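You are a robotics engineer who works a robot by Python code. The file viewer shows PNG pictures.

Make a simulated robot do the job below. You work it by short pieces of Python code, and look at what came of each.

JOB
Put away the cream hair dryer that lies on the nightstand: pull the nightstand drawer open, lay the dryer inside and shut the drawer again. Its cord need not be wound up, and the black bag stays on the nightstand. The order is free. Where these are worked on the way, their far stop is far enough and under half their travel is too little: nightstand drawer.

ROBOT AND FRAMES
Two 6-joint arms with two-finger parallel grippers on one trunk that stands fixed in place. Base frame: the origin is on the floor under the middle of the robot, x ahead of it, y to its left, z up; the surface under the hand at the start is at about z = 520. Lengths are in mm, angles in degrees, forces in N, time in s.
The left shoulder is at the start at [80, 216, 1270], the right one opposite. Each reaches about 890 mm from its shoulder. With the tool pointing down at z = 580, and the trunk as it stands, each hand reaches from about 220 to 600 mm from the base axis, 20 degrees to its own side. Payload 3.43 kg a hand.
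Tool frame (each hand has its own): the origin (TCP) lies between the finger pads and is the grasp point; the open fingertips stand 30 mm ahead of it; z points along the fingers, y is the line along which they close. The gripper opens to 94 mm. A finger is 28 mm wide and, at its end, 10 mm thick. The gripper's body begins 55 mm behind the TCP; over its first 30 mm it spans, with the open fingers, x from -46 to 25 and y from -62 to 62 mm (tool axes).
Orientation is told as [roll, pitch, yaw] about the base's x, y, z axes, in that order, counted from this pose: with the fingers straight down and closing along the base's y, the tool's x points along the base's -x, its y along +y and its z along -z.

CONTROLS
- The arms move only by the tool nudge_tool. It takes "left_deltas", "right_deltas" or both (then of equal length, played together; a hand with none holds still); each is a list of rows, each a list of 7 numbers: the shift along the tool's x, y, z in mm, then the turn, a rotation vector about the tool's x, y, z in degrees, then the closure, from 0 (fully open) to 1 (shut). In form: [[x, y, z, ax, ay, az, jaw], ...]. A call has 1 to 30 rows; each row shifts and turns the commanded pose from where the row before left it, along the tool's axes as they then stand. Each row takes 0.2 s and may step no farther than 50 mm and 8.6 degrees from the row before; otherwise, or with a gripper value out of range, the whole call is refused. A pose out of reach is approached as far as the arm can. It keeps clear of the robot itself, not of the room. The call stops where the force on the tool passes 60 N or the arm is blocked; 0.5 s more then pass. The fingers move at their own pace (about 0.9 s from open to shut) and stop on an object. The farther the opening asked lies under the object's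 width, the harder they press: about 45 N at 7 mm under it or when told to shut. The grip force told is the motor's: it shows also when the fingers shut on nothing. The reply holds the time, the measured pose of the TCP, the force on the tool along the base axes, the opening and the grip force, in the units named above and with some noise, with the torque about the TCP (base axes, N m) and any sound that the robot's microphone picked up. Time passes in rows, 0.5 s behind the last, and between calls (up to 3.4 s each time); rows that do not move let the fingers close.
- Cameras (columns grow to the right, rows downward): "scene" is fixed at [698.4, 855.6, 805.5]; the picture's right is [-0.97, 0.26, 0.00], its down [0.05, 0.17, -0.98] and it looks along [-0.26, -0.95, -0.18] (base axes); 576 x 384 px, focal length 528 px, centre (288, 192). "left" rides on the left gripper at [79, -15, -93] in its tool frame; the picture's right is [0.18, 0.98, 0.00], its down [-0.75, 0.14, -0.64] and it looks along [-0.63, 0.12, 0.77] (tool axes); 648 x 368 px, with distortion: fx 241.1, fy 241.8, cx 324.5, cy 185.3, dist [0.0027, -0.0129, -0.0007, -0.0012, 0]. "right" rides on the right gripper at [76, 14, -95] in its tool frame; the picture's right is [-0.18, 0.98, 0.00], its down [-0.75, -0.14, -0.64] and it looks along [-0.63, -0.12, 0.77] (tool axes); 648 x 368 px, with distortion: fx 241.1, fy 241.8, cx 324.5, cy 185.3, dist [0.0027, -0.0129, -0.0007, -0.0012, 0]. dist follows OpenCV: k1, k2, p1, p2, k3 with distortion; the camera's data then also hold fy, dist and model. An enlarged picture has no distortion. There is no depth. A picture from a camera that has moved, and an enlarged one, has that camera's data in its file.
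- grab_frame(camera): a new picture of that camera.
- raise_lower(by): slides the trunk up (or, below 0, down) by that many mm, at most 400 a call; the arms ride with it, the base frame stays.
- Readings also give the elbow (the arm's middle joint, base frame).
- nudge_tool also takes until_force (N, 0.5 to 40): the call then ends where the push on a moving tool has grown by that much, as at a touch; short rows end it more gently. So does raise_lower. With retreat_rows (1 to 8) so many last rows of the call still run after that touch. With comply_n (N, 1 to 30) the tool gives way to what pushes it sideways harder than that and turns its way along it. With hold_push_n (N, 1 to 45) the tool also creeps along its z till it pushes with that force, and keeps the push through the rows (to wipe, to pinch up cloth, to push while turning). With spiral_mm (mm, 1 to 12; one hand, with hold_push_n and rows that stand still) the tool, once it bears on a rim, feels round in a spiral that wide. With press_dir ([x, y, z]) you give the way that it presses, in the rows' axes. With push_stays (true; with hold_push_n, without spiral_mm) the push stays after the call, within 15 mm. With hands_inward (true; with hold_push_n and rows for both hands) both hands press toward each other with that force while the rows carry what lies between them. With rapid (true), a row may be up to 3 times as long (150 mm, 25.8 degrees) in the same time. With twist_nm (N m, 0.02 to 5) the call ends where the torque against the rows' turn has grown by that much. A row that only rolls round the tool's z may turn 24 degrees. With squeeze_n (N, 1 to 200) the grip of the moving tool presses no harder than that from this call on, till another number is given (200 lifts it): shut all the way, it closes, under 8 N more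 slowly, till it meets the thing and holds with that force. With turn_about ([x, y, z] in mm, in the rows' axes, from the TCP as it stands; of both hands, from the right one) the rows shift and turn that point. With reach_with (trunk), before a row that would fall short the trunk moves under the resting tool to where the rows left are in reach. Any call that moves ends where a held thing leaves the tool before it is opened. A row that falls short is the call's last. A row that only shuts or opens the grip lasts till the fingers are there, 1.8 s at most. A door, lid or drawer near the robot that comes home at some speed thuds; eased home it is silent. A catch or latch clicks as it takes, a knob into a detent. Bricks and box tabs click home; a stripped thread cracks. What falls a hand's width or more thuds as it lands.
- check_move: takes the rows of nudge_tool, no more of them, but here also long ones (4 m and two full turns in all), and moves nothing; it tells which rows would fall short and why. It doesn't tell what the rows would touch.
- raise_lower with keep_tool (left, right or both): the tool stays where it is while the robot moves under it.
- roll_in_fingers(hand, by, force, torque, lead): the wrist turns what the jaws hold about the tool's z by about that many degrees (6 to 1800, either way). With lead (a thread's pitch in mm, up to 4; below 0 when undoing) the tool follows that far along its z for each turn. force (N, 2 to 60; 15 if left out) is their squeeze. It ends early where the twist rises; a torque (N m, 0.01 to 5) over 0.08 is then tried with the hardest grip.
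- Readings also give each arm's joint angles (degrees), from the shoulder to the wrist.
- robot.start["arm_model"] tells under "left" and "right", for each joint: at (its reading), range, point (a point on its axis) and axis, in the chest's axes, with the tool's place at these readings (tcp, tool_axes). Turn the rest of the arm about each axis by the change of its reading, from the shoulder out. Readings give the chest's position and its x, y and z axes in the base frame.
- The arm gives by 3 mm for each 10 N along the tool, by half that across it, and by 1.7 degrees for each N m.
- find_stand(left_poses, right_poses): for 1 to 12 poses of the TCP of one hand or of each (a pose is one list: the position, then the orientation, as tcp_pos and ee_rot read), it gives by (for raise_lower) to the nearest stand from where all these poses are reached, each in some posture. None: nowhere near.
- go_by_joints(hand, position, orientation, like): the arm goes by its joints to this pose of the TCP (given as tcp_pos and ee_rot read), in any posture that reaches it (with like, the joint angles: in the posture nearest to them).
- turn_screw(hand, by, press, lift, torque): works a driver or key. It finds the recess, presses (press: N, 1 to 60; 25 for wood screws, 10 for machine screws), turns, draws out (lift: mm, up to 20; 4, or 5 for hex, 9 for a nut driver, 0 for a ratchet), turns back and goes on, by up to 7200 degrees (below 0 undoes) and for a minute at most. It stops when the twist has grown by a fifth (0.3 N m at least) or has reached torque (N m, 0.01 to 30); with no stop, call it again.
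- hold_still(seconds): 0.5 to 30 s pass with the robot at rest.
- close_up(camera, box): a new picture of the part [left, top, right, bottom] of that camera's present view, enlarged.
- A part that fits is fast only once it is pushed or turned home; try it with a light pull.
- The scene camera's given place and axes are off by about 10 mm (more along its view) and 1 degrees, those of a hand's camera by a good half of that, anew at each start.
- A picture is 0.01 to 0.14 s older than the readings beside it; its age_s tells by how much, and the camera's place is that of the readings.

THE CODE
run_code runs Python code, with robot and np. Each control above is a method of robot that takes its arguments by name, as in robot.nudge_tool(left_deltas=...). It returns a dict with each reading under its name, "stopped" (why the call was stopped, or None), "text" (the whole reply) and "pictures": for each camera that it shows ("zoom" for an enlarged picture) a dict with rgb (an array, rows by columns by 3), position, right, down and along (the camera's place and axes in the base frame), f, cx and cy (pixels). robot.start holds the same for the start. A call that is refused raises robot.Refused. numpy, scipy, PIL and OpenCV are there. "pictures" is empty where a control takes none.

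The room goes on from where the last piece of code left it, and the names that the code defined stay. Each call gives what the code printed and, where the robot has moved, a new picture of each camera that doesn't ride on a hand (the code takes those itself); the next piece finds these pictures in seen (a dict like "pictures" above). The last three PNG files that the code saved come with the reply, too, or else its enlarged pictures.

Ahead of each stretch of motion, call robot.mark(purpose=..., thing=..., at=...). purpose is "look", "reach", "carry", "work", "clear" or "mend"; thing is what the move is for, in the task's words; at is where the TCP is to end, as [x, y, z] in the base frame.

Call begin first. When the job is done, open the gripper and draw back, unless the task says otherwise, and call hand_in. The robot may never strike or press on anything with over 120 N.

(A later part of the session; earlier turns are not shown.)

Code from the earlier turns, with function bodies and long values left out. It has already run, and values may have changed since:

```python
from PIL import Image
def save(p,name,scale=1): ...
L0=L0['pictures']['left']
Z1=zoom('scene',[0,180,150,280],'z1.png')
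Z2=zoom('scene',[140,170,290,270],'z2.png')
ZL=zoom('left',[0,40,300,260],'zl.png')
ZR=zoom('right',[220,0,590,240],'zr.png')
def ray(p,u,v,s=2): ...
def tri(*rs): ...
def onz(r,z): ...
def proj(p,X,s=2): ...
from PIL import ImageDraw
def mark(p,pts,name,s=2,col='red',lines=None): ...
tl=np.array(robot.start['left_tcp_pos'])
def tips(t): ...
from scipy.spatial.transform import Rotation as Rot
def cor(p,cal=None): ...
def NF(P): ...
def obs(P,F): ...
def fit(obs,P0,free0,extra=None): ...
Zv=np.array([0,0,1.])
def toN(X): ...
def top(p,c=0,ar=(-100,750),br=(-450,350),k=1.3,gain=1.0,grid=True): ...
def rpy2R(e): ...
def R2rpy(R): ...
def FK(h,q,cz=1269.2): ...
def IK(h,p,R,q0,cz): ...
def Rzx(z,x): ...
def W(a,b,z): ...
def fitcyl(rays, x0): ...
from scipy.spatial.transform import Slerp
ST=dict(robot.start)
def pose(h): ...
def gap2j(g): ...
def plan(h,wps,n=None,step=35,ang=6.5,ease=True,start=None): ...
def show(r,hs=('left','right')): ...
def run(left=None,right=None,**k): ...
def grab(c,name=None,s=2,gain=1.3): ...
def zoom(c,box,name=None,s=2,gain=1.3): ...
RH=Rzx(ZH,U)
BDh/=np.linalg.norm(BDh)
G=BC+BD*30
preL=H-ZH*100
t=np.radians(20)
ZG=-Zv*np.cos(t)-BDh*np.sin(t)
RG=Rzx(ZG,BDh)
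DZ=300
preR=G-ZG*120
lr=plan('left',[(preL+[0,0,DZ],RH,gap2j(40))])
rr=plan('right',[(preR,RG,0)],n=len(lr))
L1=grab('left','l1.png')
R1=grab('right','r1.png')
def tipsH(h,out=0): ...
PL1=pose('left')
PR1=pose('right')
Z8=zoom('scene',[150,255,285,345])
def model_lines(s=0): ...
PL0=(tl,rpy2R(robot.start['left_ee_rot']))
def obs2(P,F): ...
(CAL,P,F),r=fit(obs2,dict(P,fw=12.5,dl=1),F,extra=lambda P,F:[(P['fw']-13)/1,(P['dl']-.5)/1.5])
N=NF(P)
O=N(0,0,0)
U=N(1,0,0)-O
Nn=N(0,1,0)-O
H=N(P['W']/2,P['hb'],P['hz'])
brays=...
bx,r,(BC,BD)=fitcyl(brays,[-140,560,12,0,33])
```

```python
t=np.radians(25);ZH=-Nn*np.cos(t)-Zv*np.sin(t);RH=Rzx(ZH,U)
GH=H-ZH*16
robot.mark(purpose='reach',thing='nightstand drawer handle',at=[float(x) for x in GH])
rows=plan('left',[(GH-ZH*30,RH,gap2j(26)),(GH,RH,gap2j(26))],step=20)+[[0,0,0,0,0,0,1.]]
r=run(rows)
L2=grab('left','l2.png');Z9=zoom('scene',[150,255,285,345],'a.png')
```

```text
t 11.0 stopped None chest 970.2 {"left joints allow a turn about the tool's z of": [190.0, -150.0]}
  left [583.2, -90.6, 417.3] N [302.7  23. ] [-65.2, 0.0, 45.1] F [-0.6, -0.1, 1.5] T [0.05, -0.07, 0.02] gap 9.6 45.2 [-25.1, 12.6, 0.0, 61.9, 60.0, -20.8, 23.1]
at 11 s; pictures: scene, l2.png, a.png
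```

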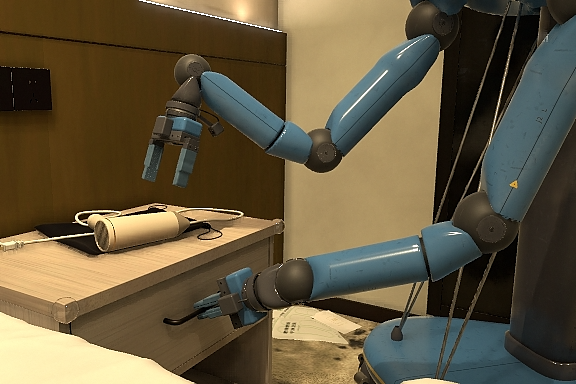

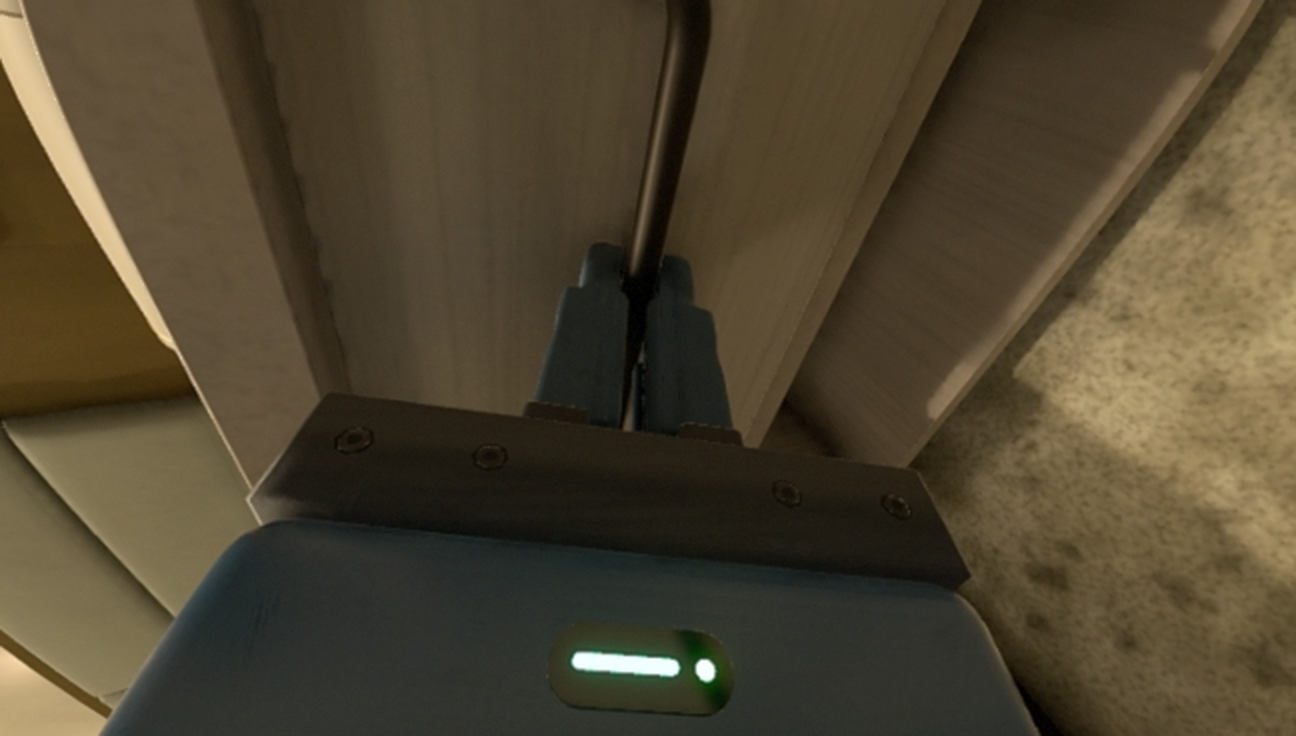

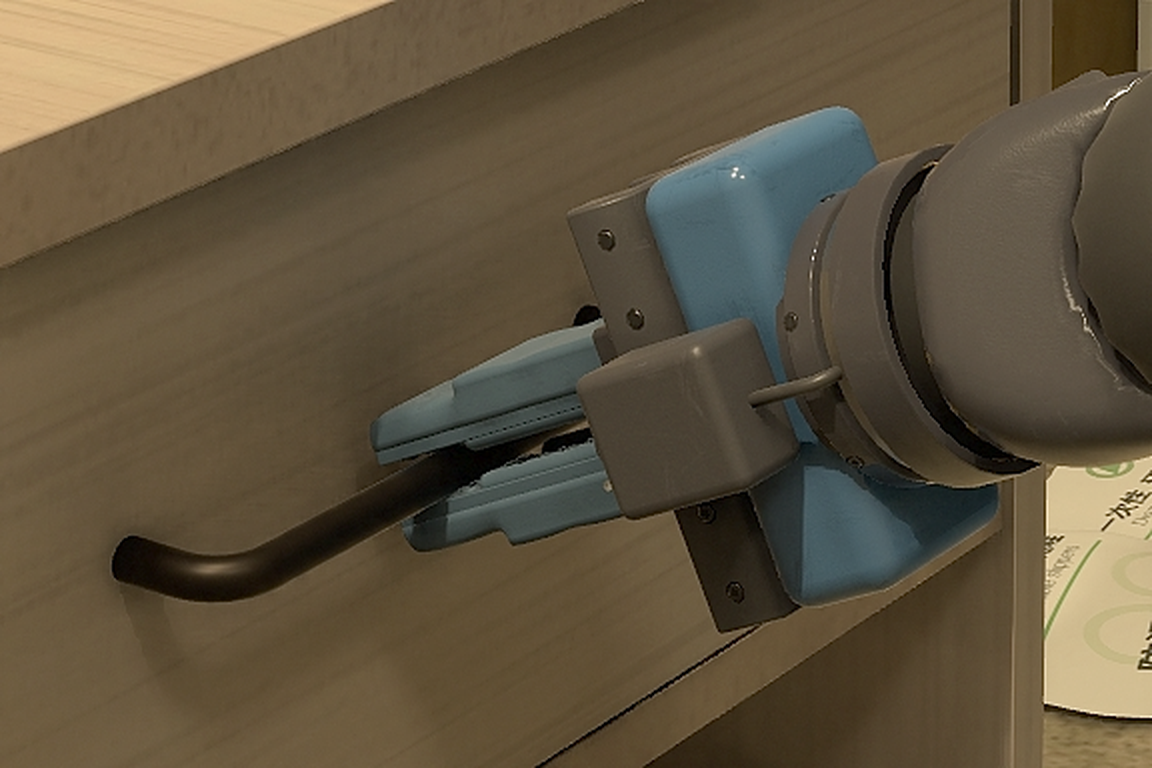

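```python
GHc,RHc=pose('left')
print(robot.check_move(left_deltas=plan('left',[(GHc+Nn*330,None,1)],step=15))['text'])
robot.mark(purpose='work',thing='nightstand drawer',at=[float(x) for x in GHc+Nn*180])
rows=[[*map(float,RHc.T@Nn*d),0,0,0,1.] for d in (3,7,12,18,20,20,20,20,20,18,14,8)]
r=run(rows,comply_n=8);print(r['text'])
L3=grab('left','l3.png')
```

```text
left hand would fall short: row 22, 23 (row 22: the arm would meet the robot's body; short by 5.0 mm and 0.0 degrees; the last pose is in reach with the trunk moved by 100.0 mm; with reach_with the robot looks for a place from which the rows are in reach)
t 13.9 stopped None chest 970.2 {"left joints allow a turn about the tool's z of": [180.0, -150.0]}
  left [457.2, 37.5, 417.2] N [301.  202.6] [-65.0, 0.2, 44.8] F [3.4, -0.1, 1.0] T [-0.18, -0.06, -0.03] gap 9.6 45.4 [-10.7, -14.0, 0.0, 91.3, 64.4, -34.6, 14.3]
clock: 13.9
left_tcp_pos: [457.2, 37.5, 417.2]
left_ee_rot: [-65.0, 0.2, 44.8]
left_contact_force: [3.4, -0.1, 1.0]
left_ft_torque: [-0.18, -0.06, -0.03]
left_finger_gap: 9.6
left_grip_force: 45.4
left_joint angles: [-10.7, -14.0, 0.0, 91.3, 64.4, -34.6, 14.3]
left_elbow: [28.3, 226.4, 610.0]
right_tcp_pos: [654.0, -223.4, 664.7]
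right_ee_rot: [0.3, -20.0, 33.5]
right_contact_force: [-0.4, 0.4, 0.6]
right_ft_torque: [0.0, -0.02, 0.02]
right_finger_gap: 94.3
right_grip_force: 0.0
right_joint angles: [5.1, 35.6, 0.0, 91.1, 13.3, -110.4, -32.2]
right_elbow: [318.2, -237.6, 698.1]
left joints allow a turn about the tool's z of: [180.0, -150.0]
trunk travel left (down, up): [-301.0, 539.0]
chest position: [0.2, 0.9, 970.2]
chest axes: [[1.0, -0.0001, -0.0004], [0.0001, 1.0, 0.0], [0.0004, 0.0, 1.0]]
at 14 s; pictures: scene, l3.png
```

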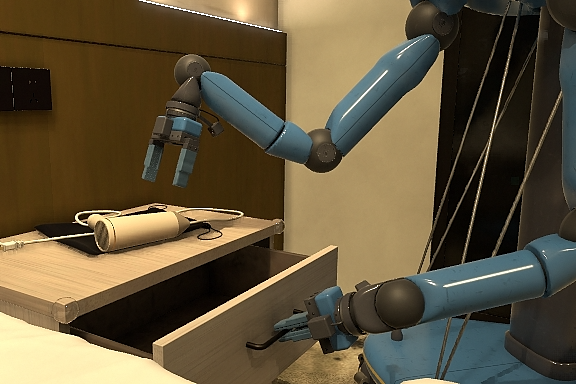

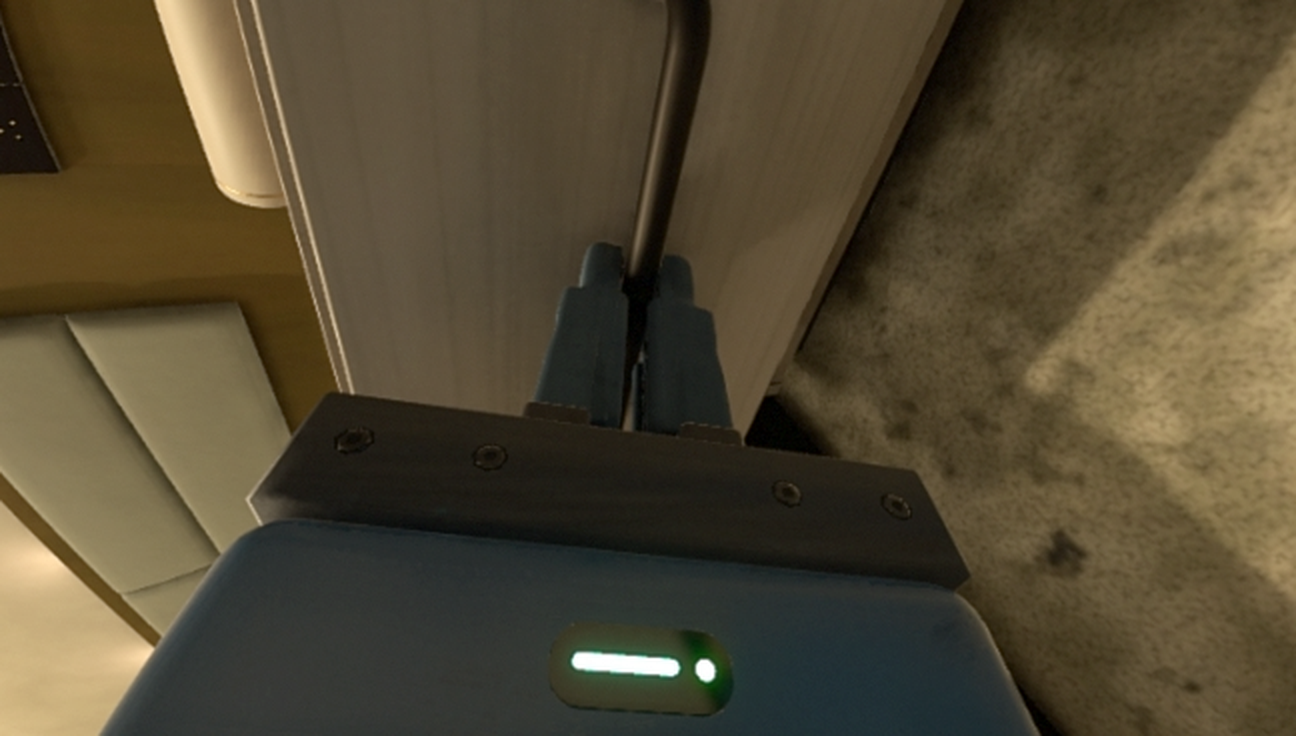

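```python
p,R=pose('left');dirn=(p-GHc)*[1,1,0];dirn=dirn/np.linalg.norm(dirn)+Nn;dirn/=np.linalg.norm(dirn)
robot.mark(purpose='work',thing='nightstand drawer',at=[float(x) for x in p+dirn*125])
rows=[[*map(float,R.T@dirn*5),0,0,0,1.] for _ in range(25)]
r=run(rows,until_force=9)
print('travel',(pose('left')[0]-GHc)@Nn)
Z10=zoom('scene',[40,180,440,384],'a.png',gain=1.8)
```

```text
t 18.9 stopped stopped in row 22 (left hand): the force on the tool changed by as much as was asked; the commanded pose now lies on the row's line, as far along as the tool got chest 970.2 {"left joints allow a turn about the tool's z of": [170.0, -170.0], 'stopped in row 22 (left hand)': "the force on the tool changed by as much as was asked; the commanded pose now lies on the row's line, as far along as the tool got"}
  left [386.4, 108.4, 417.2] N [300.8 302.8] [-65.2, 0.2, 45.0] F [3.7, -1.1, 1.4] T [0.05, 0.08, -0.02] gap 9.6 45.1 [8.0, -24.9, 0.0, 99.0, 70.8, -50.2, -0.4]
travel 279.87051420041604
at 19 s; pictures: scene, a.png
```

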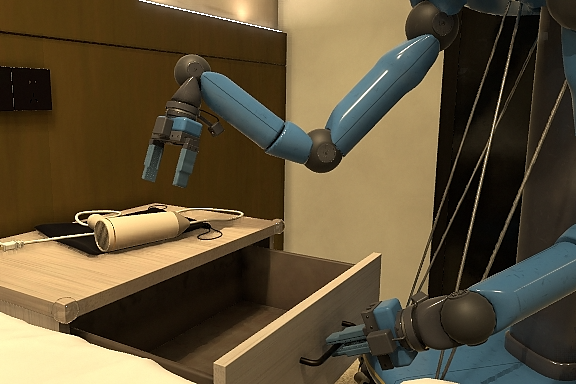

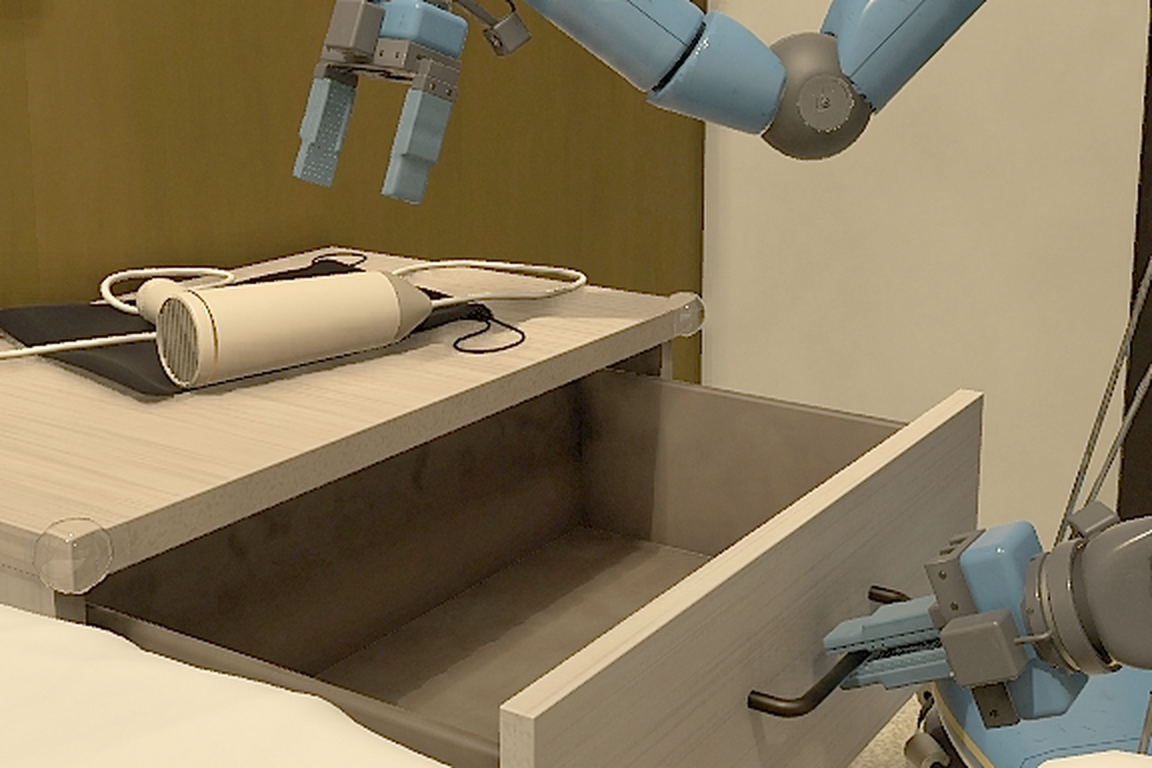

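```python
def onA(r,a): o,d=r;return toN(o+d*((a-(o-O)@U)/(d@U)))+[0,0,O[2]]
def onB(r,b): o,d=r;return toN(o+d*((b-(o-O)@Nn)/(d@Nn)))+[0,0,O[2]]
def onZ(r,z): return toN(onz(r,z))+[0,0,O[2]]
def NZ(X): return toN(X)+[0,0,O[2]]
c=cor(Z10);bf=P['hn']+280
print('front top corners',onB(ray(c,535,716),bf),onB(ray(c,982,393),bf),onZ(ray(c,962,390),492))
for a in (550,556,562): print('right wall',a,onA(ray(c,895,429),a),onA(ray(c,610,371),a),'floor',onA(ray(c,712,556),a),onA(ray(c,583,526),a))
for z in (465,470,475): print('left wall',onZ(ray(c,495,742),z),onZ(ray(c,100,603),z))
top(R1,32,ar=(0,500),br=(-420,20),k=2.2,gain=1.3).save('t1.png')
print('plug',NZ(tri(ray(cor(R1),525,402),ray(cor(Z1),60,505))[0]))
```

```text
front top corners [ 23.4 260.9 491.1] [570.3 260.9 492. ] [569.4 245.9 492. ]
right wall 550 [550.  202.4 459.9] [550.  -50.  464.6] floor [550.  49. 326.] [550.  -76.5 324.8]
right wall 556 [556.  199.9 457.7] [556.  -53.9 462.5] floor [556.   45.6 323.1] [556.  -80.6 321.9]
right wall 562 [562.  197.5 455.6] [562.  -57.9 460.4] floor [562.   42.2 320.2] [562.  -84.7 319. ]
left wall [ 34.6 230.9 465. ] [ 39.  -32.6 465. ]
left wall [ 27.6 236.4 470. ] [ 31.9 -23.3 470. ]
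left wall [ 20.5 241.9 475. ] [ 24.8 -14.  475. ]
plug [ 123.  -319.1  525.3]
at 19 s; pictures: t1.png
```

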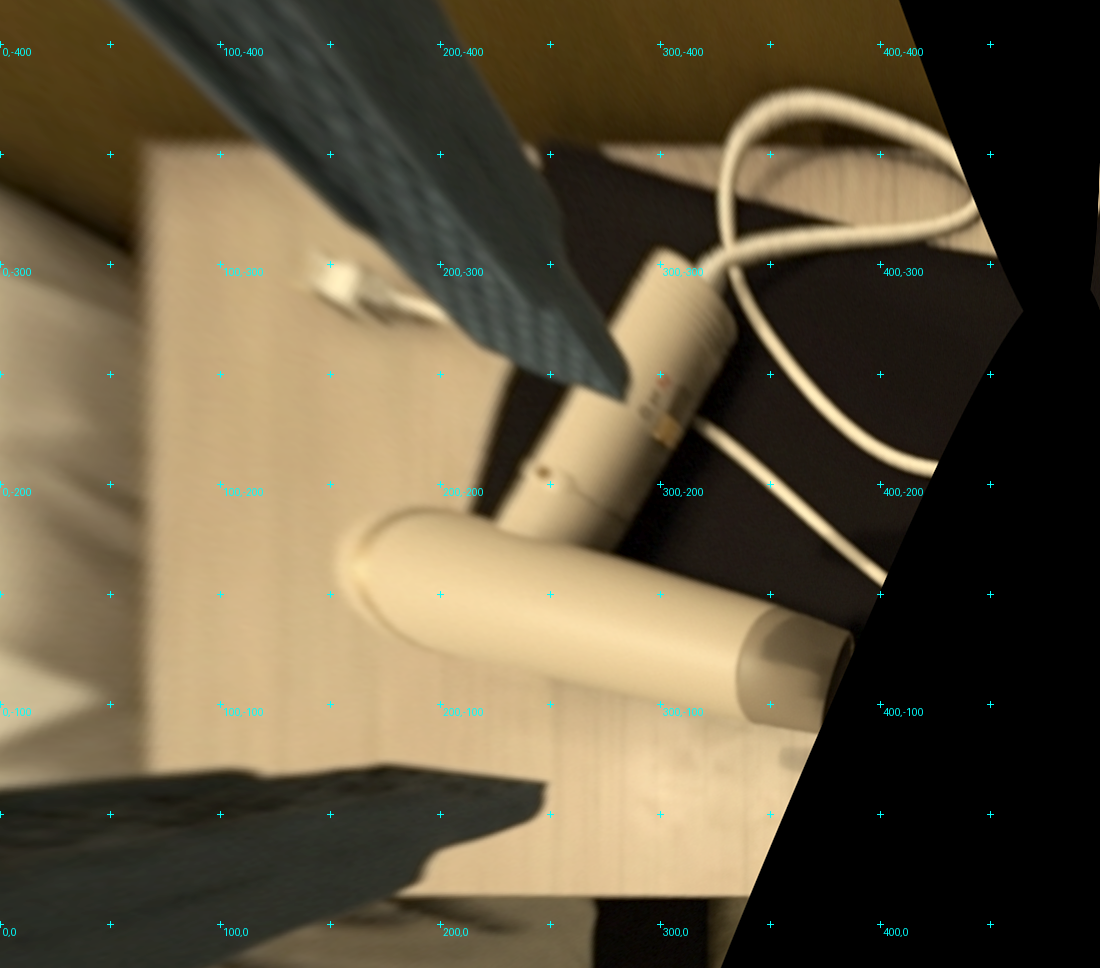

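```python
BDh=BD*[1,1,0];BDh/=np.linalg.norm(BDh)
def Rdown(head,tilt):
    x=U*np.cos(np.radians(head))+Nn*np.sin(np.radians(head));t=np.radians(tilt)
    return Rzx(-Zv*np.cos(t)-x*np.sin(t),x)
RG=Rdown(bx[2],10);G=BC+BD*34;G[2]=565
print(G,NZ(G),IK('right',G,RG,ST['right_joint angles'],970))
robot.mark(purpose='reach',thing='cream hair dryer',at=[float(x) for x in G])
r=run(right=plan('right',[(G-RG[:,2]*50,RG,0),(G,RG,0)],step=20))
R2=grab('right','r2.png');Z11=zoom('scene',[70,170,220,270],'a.png',gain=1.6)
```

```text
[ 690.5 -198.2  565. ] [ 303.1 -129.   565. ] (array([  0.2,  40.7,   0. ,  64.4,   5.4, -96.6, -31.3]), np.float64(1.5993767472381666e-13))
t 20.9 stopped None chest 970.2 {"right joints allow a turn about the tool's z of": [200.0, -140.0]}
  right [689.6, -198.4, 564.2] N [ 303.9 -128.5] [0.1, -9.9, 32.2] F [-0.2, 1.2, -0.5] T [-0.01, -0.02, 0.0] gap 94.3 0.1 [0.1, 40.7, 0.0, 64.5, 5.4, -96.7, -31.3]
at 21 s; pictures: scene, r2.png, a.png
```

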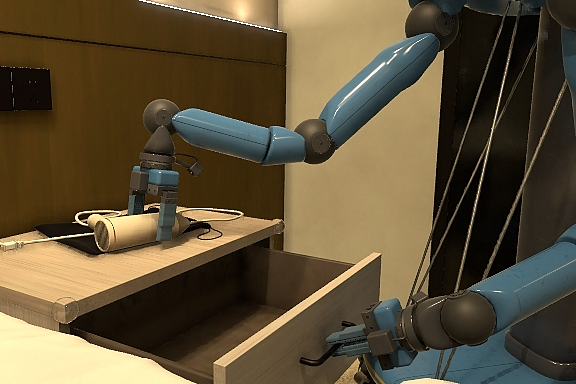

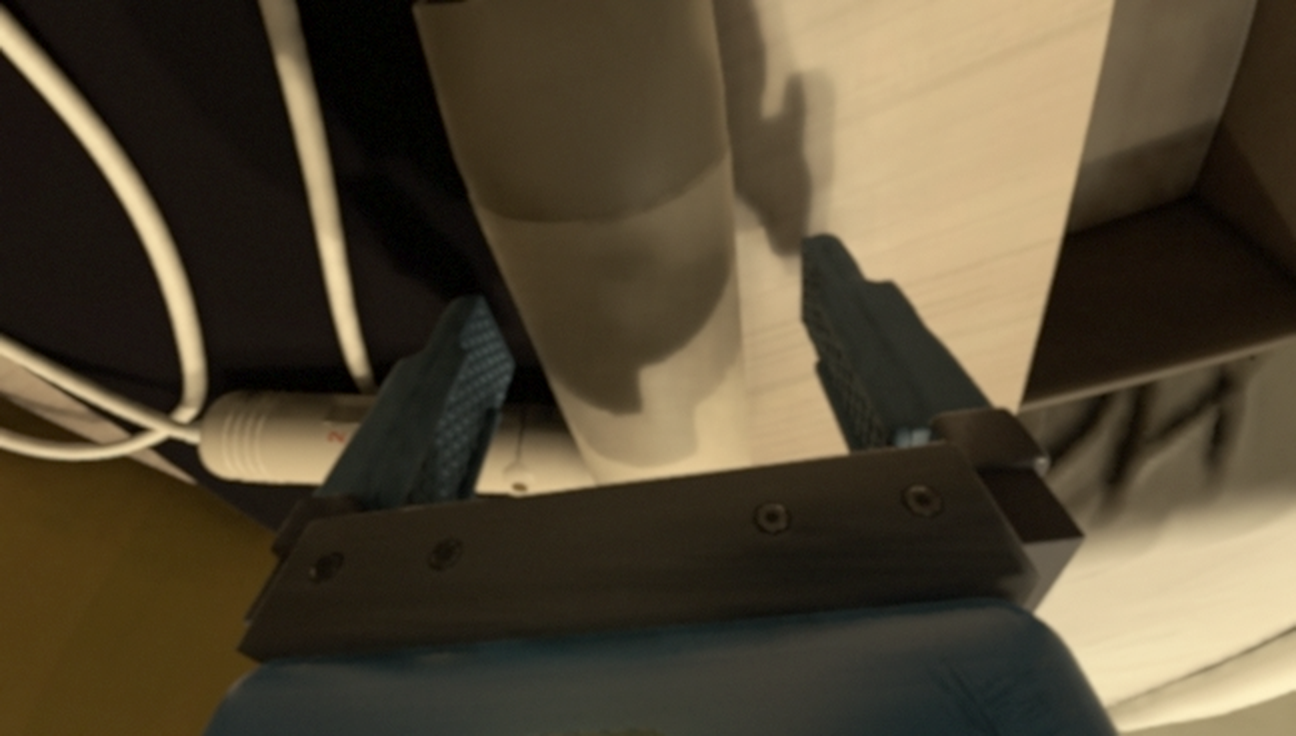

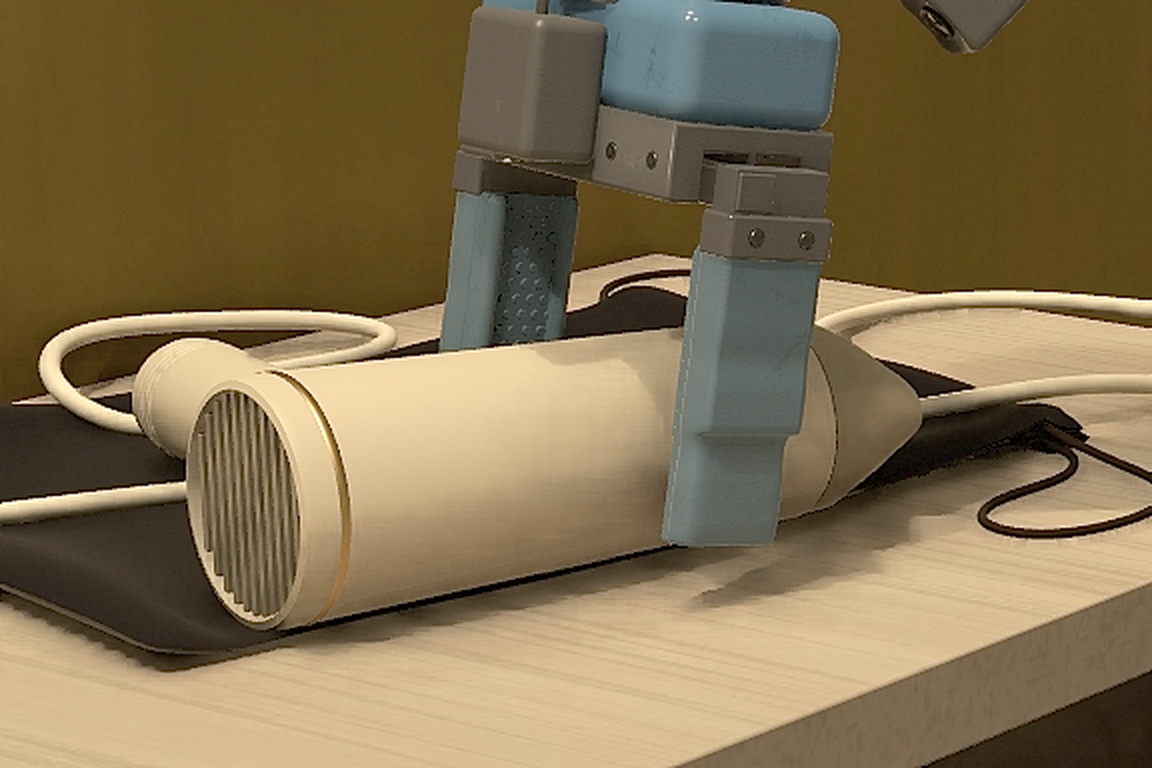

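```python
p,R=pose('right');d=R.T@(-BDh*7)+[0,-2,0]
r=run(right=[[*map(float,d),0,0,0,0.15],[0,0,0,0,0,0,1.]])
Gc,RGc=pose('right')
if 48<ST['right_finger_gap']<64:
    robot.mark(purpose='carry',thing='cream hair dryer',at=[float(x) for x in Gc+Zv*90+Nn*15])
    r=run(right=plan('right',[(Gc+Zv*40,None,1),(Gc+Zv*90+Nn*15,None,1)],step=14))
R3=grab('right','r3.png');Z12=zoom('scene',[0,110,300,310],'a.png',gain=1.6)
```

```text
t 22.3 stopped None chest 970.2 {"right joints allow a turn about the tool's z of": [200.0, -140.0]}
  right [696.7, -195.5, 564.6] N [ 296.8 -131.5] [-0.1, -10.2, 32.4] F [0.2, -0.1, 0.9] T [0.03, 0.01, -0.01] gap 57.3 44.1 [-0.2, 41.9, 0.0, 62.3, 5.3, -95.4, -31.2]
t 24.3 stopped None chest 970.2 {"right joints allow a turn about the tool's z of": [200.0, -140.0]}
  right [687.2, -183.5, 654.4] N [ 295.  -116.3] [0.0, -10.0, 32.3] F [0.3, 0.9, -3.2] T [0.03, 0.15, -0.02] gap 57.2 43.3 [-1.2, 44.6, 0.0, 74.0, 5.4, -109.8, -28.9]
at 25 s; pictures: scene, r3.png, a.png
```

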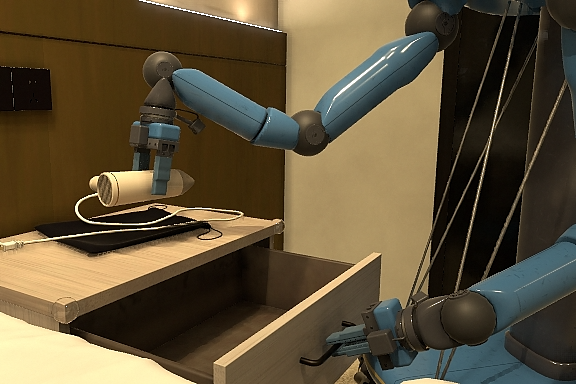

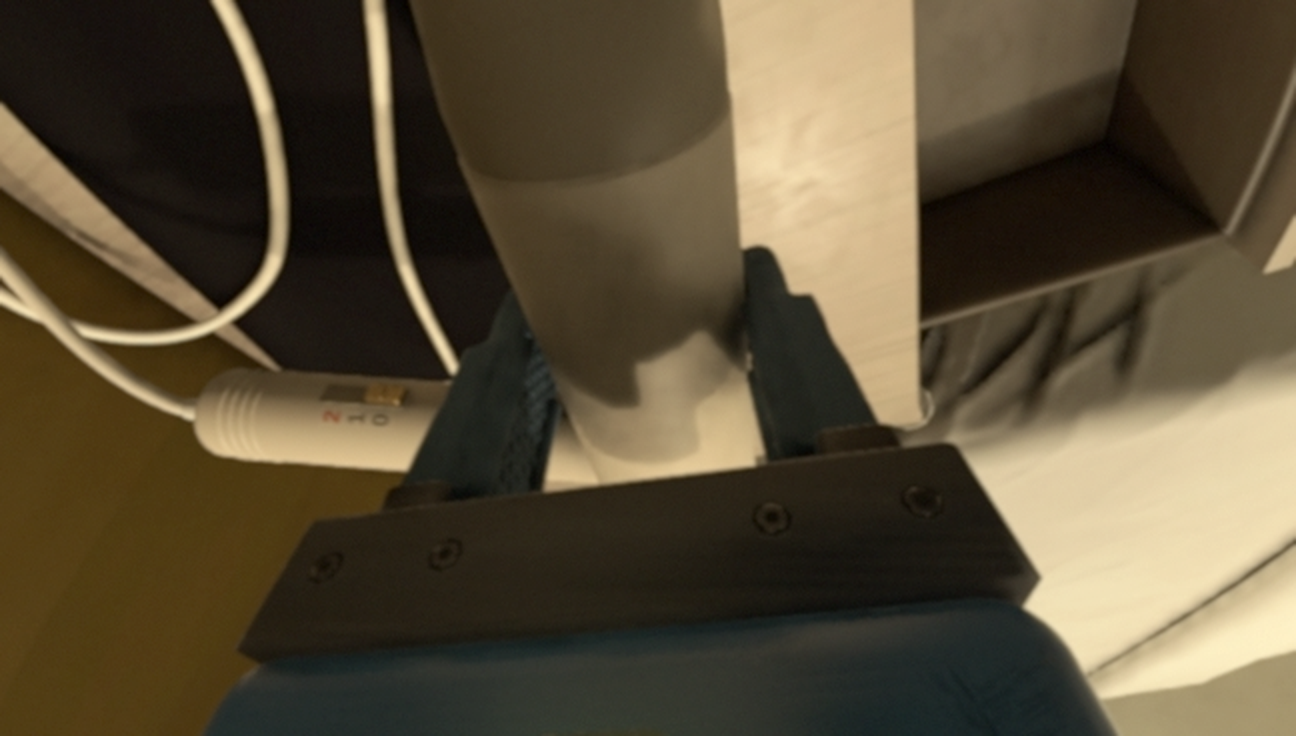

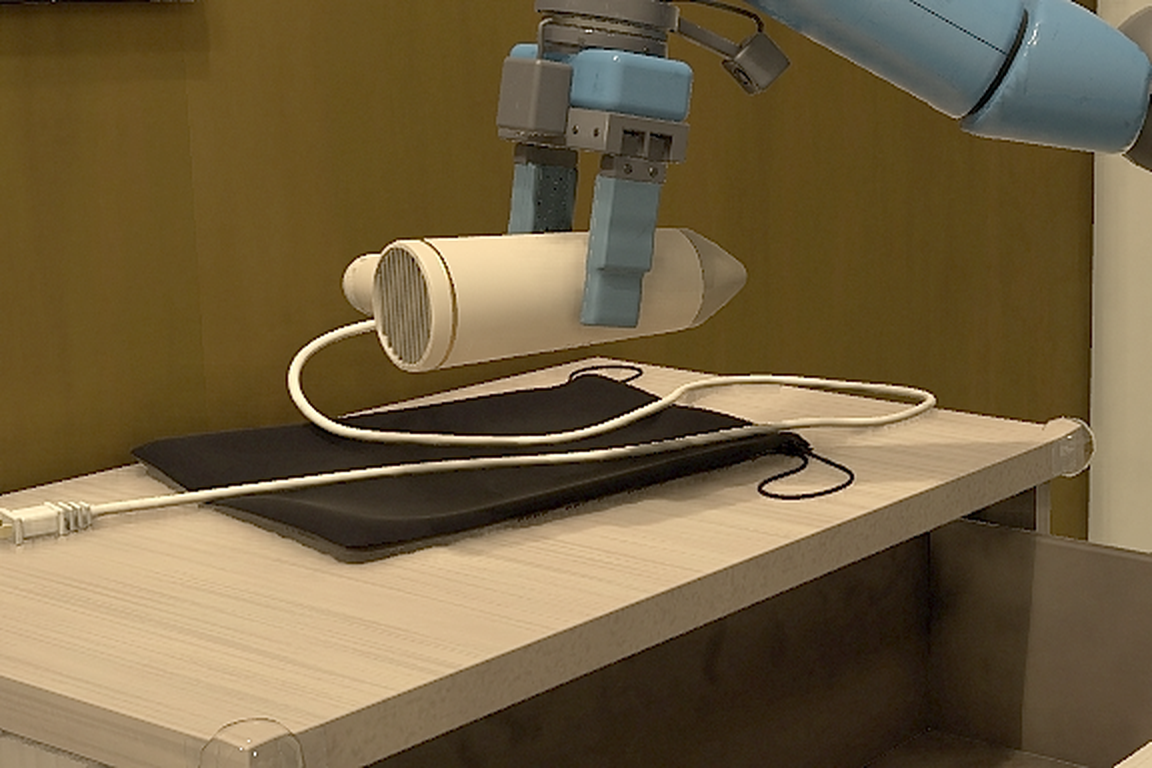

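```python
import time
pz=[(500,662,550),(470,665,545),(430,657,538),(380,640,532),(330,624,528),(302,628,528),(312,660,535),(355,695,543),(400,709,545),(445,695,540),(475,655,533),(481,590,531),(460,525,531),(410,487,531),(340,468,531),(270,459,530),(215,437,528),(182,390,526),(180,320,524),(195,240,524),(230,185,524),(275,170,524),(330,187,524),(400,240,528),(450,305,531),(500,380,531),(530,460,531),(543,540,530),(555,605,528),(587,660,528),(620,708,528)]
C0=np.array([onZ(ray(cor(ZR),u,v),z) for u,v,z in pz]+[[145,-310,526],[105,-326,526]])
s=np.r_[0,np.cumsum(np.linalg.norm(np.diff(C0,axis=0),axis=1))]
print(np.c_[s,C0])
Z13=zoom('scene',[30,170,150,260],'a.png',gain=2);Z14=zoom('scene',[130,170,260,260],'b.png',gain=2)
```

```text
[[   0.   318.6 -295.9  550. ]
 [  22.9  331.2 -314.4  545. ]
 [  53.   356.2 -329.6  538. ]
 [  92.6  393.7 -340.6  532. ]
 [ 131.5  431.1 -350.7  528. ]
 [ 152.8  446.2 -365.7  528. ]
 [ 180.8  426.3 -384.2  535. ]
 [ 225.5  383.  -391.6  543. ]
 [ 263.2  346.2 -383.8  545. ]
 [ 300.1  323.1 -355.5  540. ]
 [ 343.2  326.1 -313.   533. ]
 [ 405.7  361.3 -261.4  531. ]
 [ 464.1  407.5 -225.6  531. ]
 [ 508.2  451.2 -220.   531. ]
 [ 553.6  494.7 -232.8  531. ]
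 [ 596.5  533.2 -251.8  530. ]
 [ 631.3  567.4 -258.   528. ]
 [ 664.1  596.  -242.2  526. ]
 [ 704.1  613.5 -206.2  524. ]
 [ 747.4  623.6 -164.1  524. ]
 [ 780.2  620.  -131.6  524. ]
 [ 803.6  604.9 -113.7  524. ]
 [ 830.7  579.2 -105.2  524. ]
 [ 872.2  537.8 -105.2  528. ]
 [ 913.4  498.2 -116.2  531. ]
 [ 965.1  449.6 -133.8  531. ]
 [1021.6  401.5 -163.4  531. ]
 [1084.9  353.7 -204.9  530. ]
 [1146.7  306.5 -244.6  528. ]
 [1211.9  247.7 -273.   528. ]
 [1278.9  185.9 -298.9  528. ]
 [1321.3  145.  -310.   526. ]
 [1364.4  105.  -326.   526. ]]
at 25 s; pictures: a.png, b.png
```

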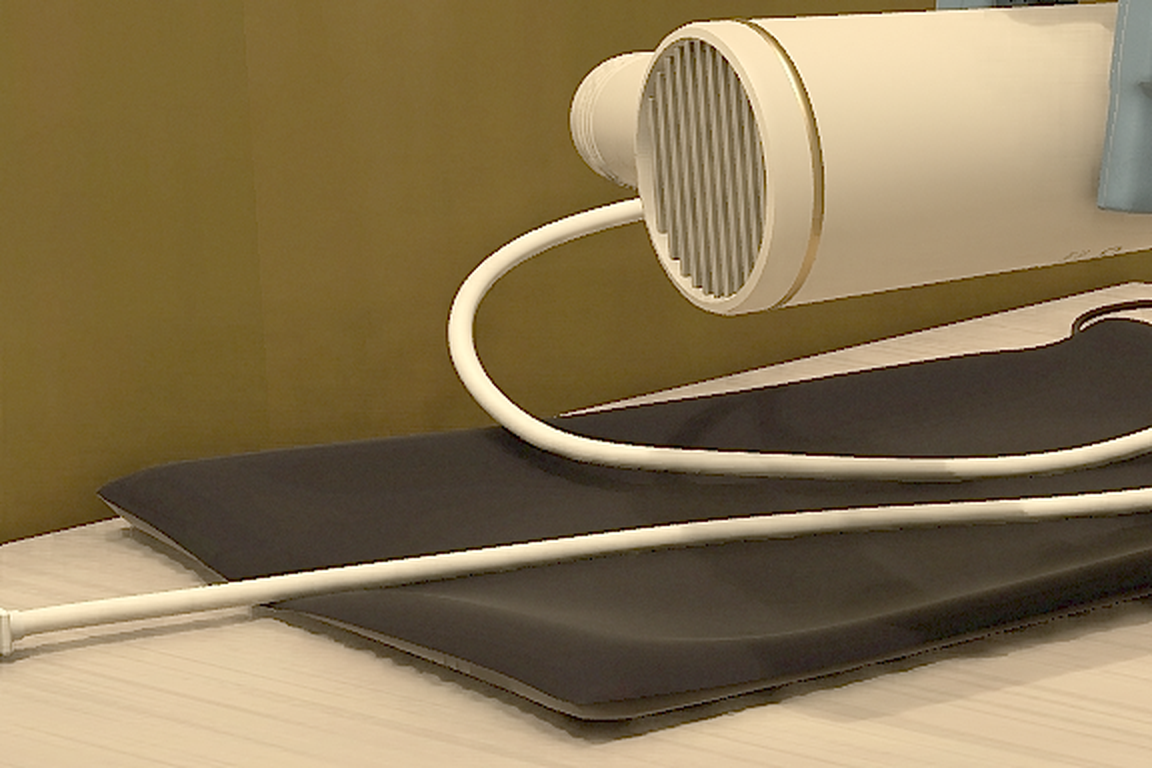

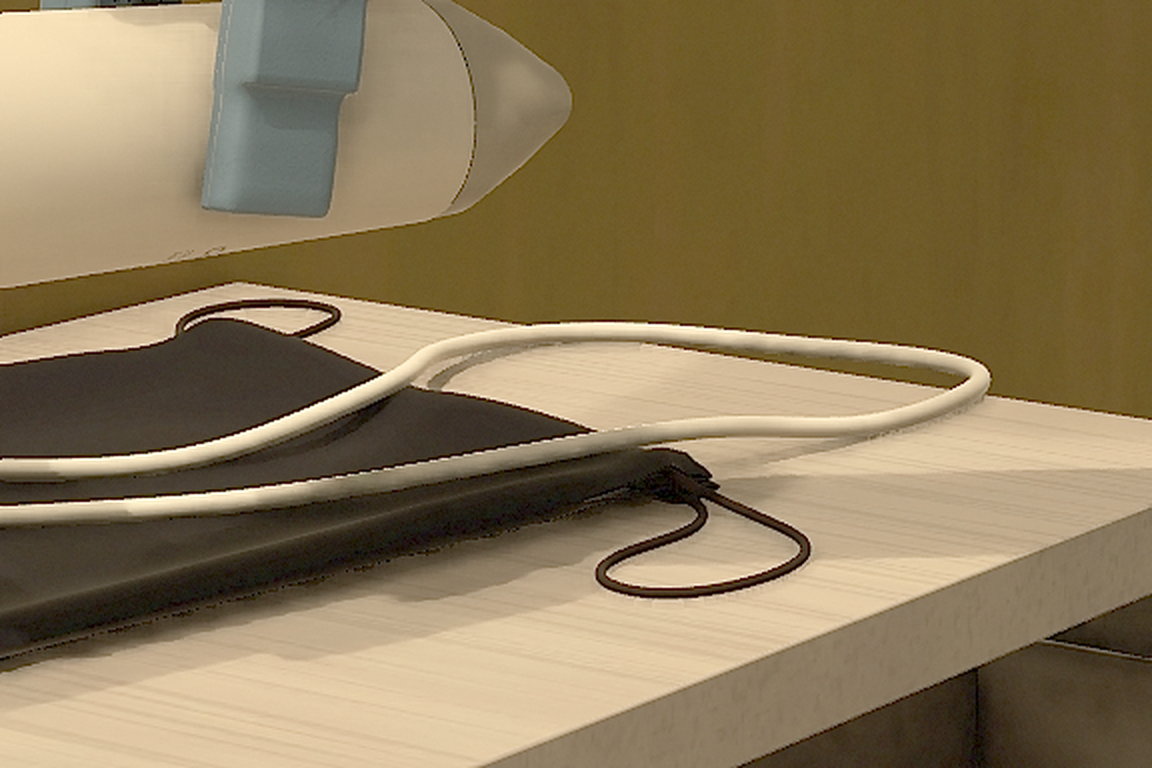

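```python
from scipy.interpolate import CubicSpline
NS=54;ss=np.linspace(0,s[-1],NS+1);X0=CubicSpline(s,C0)(ss);E0=np.diff(X0,axis=0);dl=ss[1]
def box(lo,hi,yaw=0): lo=np.array(lo,float);hi=np.array(hi,float);return ((lo+hi)/2,(hi-lo)/2,Rot.from_euler('z',yaw,degrees=True).as_matrix())
BOX=[box([0,-400,495],[600,0,519.5]),box([5,-400,0],[595,-78,500]),box([5,-400,0],[45,-19,500]),box([552,-400,0],[595,-19,500]),
     box([30,-90,280],[570,250,325]),box([25,-90,300],[45,250,462]),box([552,-90,300],[572,250,462]),box([23,243,315],[572,263,492]),
     box([-2000,-800,0],[2000,-408,3000]),box([-1500,-400,0],[-40,1800,520]),box([-2000,-2000,-200],[2000,2000,0]),box([195,-350,490],[490,-125,525.5],11)]
def sdf(X,boxes):
    out=[]
    for c,h,Rb in boxes:
        q=(X-c)@Rb;d=np.abs(q)-h;o=np.maximum(d,0);no=np.linalg.norm(o,axis=1);mx=d.max(1)
        n=np.where(no[:,None]>0,o/np.maximum(no,1e-9)[:,None],(d==mx[:,None])*1.)*np.sign(q)
        out.append((no+np.minimum(mx,0)-3,n@Rb.T))
    return out
class Rod:
    def __init__(s,Lg,mu=.6): s.k=Lg**3/dl/dl;s.mu=mu;s.R=Rot.identity(NS);s.p=X0[0].copy();s.Rb=Rot.identity();s.w=np.ones(NS);s.w[-2:]=6;s.boxes=BOX;s.pin=None
    def X(s): return np.r_[[s.p],s.p+np.cumsum(s.R.apply(E0),0)]
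    def copy(s): import copy;return copy.deepcopy(s)
    def step(s,p=None,Rb=None,it=8):
        Xp=s.X()[1:]
        if p is not None:s.p=np.array(p,float)
        if Rb is not None:s.Rb=Rb
        kc=6.;tri_=np.tril(np.ones((NS,NS)));Xl=Xp
        for k in range(it):
            E=s.R.apply(E0);X=s.p+np.cumsum(E,0)
            Sk=np.zeros((NS,3,3));Sk[:,0,1]=E[:,2];Sk[:,0,2]=-E[:,1];Sk[:,1,2]=E[:,0];Sk=Sk-Sk.transpose(0,2,1)
            g=np.zeros((NS,3));g[:,2]=s.w;Hx=np.tile(np.eye(3)*.06,(NS,1,1));g+=.06*(X-Xp)
            for d,n in sdf(Xl,s.boxes):
                for i in np.where(d<1.0)[0]:
                    di=d[i]+n[i]@(X[i]-Xl[i]);nn=np.outer(n[i],n[i])
                    if d[i]<0:
                        g[i]+=kc*di*n[i];Hx[i]+=kc*nn;T=np.eye(3)-nn;f=min(-kc*d[i],s.w[i]*4+6)*s.mu/max(np.linalg.norm(T@(Xl[i]-Xp[i])),.15 if k else 1.);g[i]+=f*T@(X[i]-Xp[i]);Hx[i]+=f*T
                    else: Hx[i]+=.7*nn;g[i]+=.7*nn@(X[i]-Xl[i])
            if s.pin:
                for i,t in s.pin: g[i]+=30*(X[i]-t);Hx[i]+=30*np.eye(3)
            Gs=np.cumsum(g[::-1],0)[::-1];Hs=np.cumsum(Hx[::-1],0)[::-1]
            gr=np.einsum('jab,ja->jb',Sk,Gs);mx=np.maximum.outer(np.arange(NS),np.arange(NS))
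            Hh=(Sk.transpose(0,2,1)[:,None]@Hs[mx]@Sk[None]).transpose(0,2,1,3).reshape(3*NS,3*NS)
            prev=Rot.concatenate([s.Rb,s.R[:-1]]);th=(s.R*prev.inv()).as_rotvec()*s.k
            gr+=th;gr[:-1]-=th[1:]
            Lm=2*np.eye(NS)-np.eye(NS,k=1)-np.eye(NS,k=-1);Lm[-1,-1]=1
            Hh+=np.kron(Lm*s.k+np.diag(np.minimum(np.linalg.norm(Gs,axis=1),100)*dl),np.eye(3))
            dq=-np.linalg.solve(Hh,gr.ravel()).reshape(-1,3);m=np.abs(dq).max()
            if m>.2:dq*=.2/m
            s.R=Rot.from_rotvec(dq)*s.R;Xl=s.X()[1:]
    def move(s,p,Rb=None,v=6,settle=0):
        p0=s.p.copy();R0_=s.Rb;Rb=Rb or R0_;n=int(max(np.linalg.norm(p-p0)/v,np.degrees((Rb*R0_.inv()).magnitude())/2))+1
        sl=Slerp([0,1],Rot.concatenate([R0_,Rb]))
        for t in np.arange(1,n+1)/n:s.step(p0+(p-p0)*t,sl(t))
        for _ in range(settle):s.step()
def toW(X): X=np.atleast_2d(X);return O*[1,1,0]+X[:,:1]*U+X[:,1:2]*Nn+X[:,2:]*Zv
def overlay(p,curves,name,gain=1.6):
    im=Image.fromarray((255*(p['rgb']/255.)**(1/gain)).astype(np.uint8));im=im.resize((im.width*2,im.height*2),Image.LANCZOS);d=ImageDraw.Draw(im)
    for X,c in zip(curves,['red','lime','cyan','magenta','blue']): d.line([tuple(x) for x in proj(cor(p),toW(X))],fill=c)
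    im.save(name)
t0=time.time();rods={}
for Lg in (70,100,150):
    rd=Rod(Lg);rd.move(X0[0],settle=10);rd.move(X0[0]+[0,15,90],settle=10);rods[Lg]=rd
print(time.time()-t0)
overlay(Z12,[r_.X() for r_ in rods.values()],'a.png');overlay(R3,[r_.X()[:20] for r_ in rods.values()],'b.png')
```

```text
1.5141587257385254
at 25 s; pictures: a.png, b.png
```

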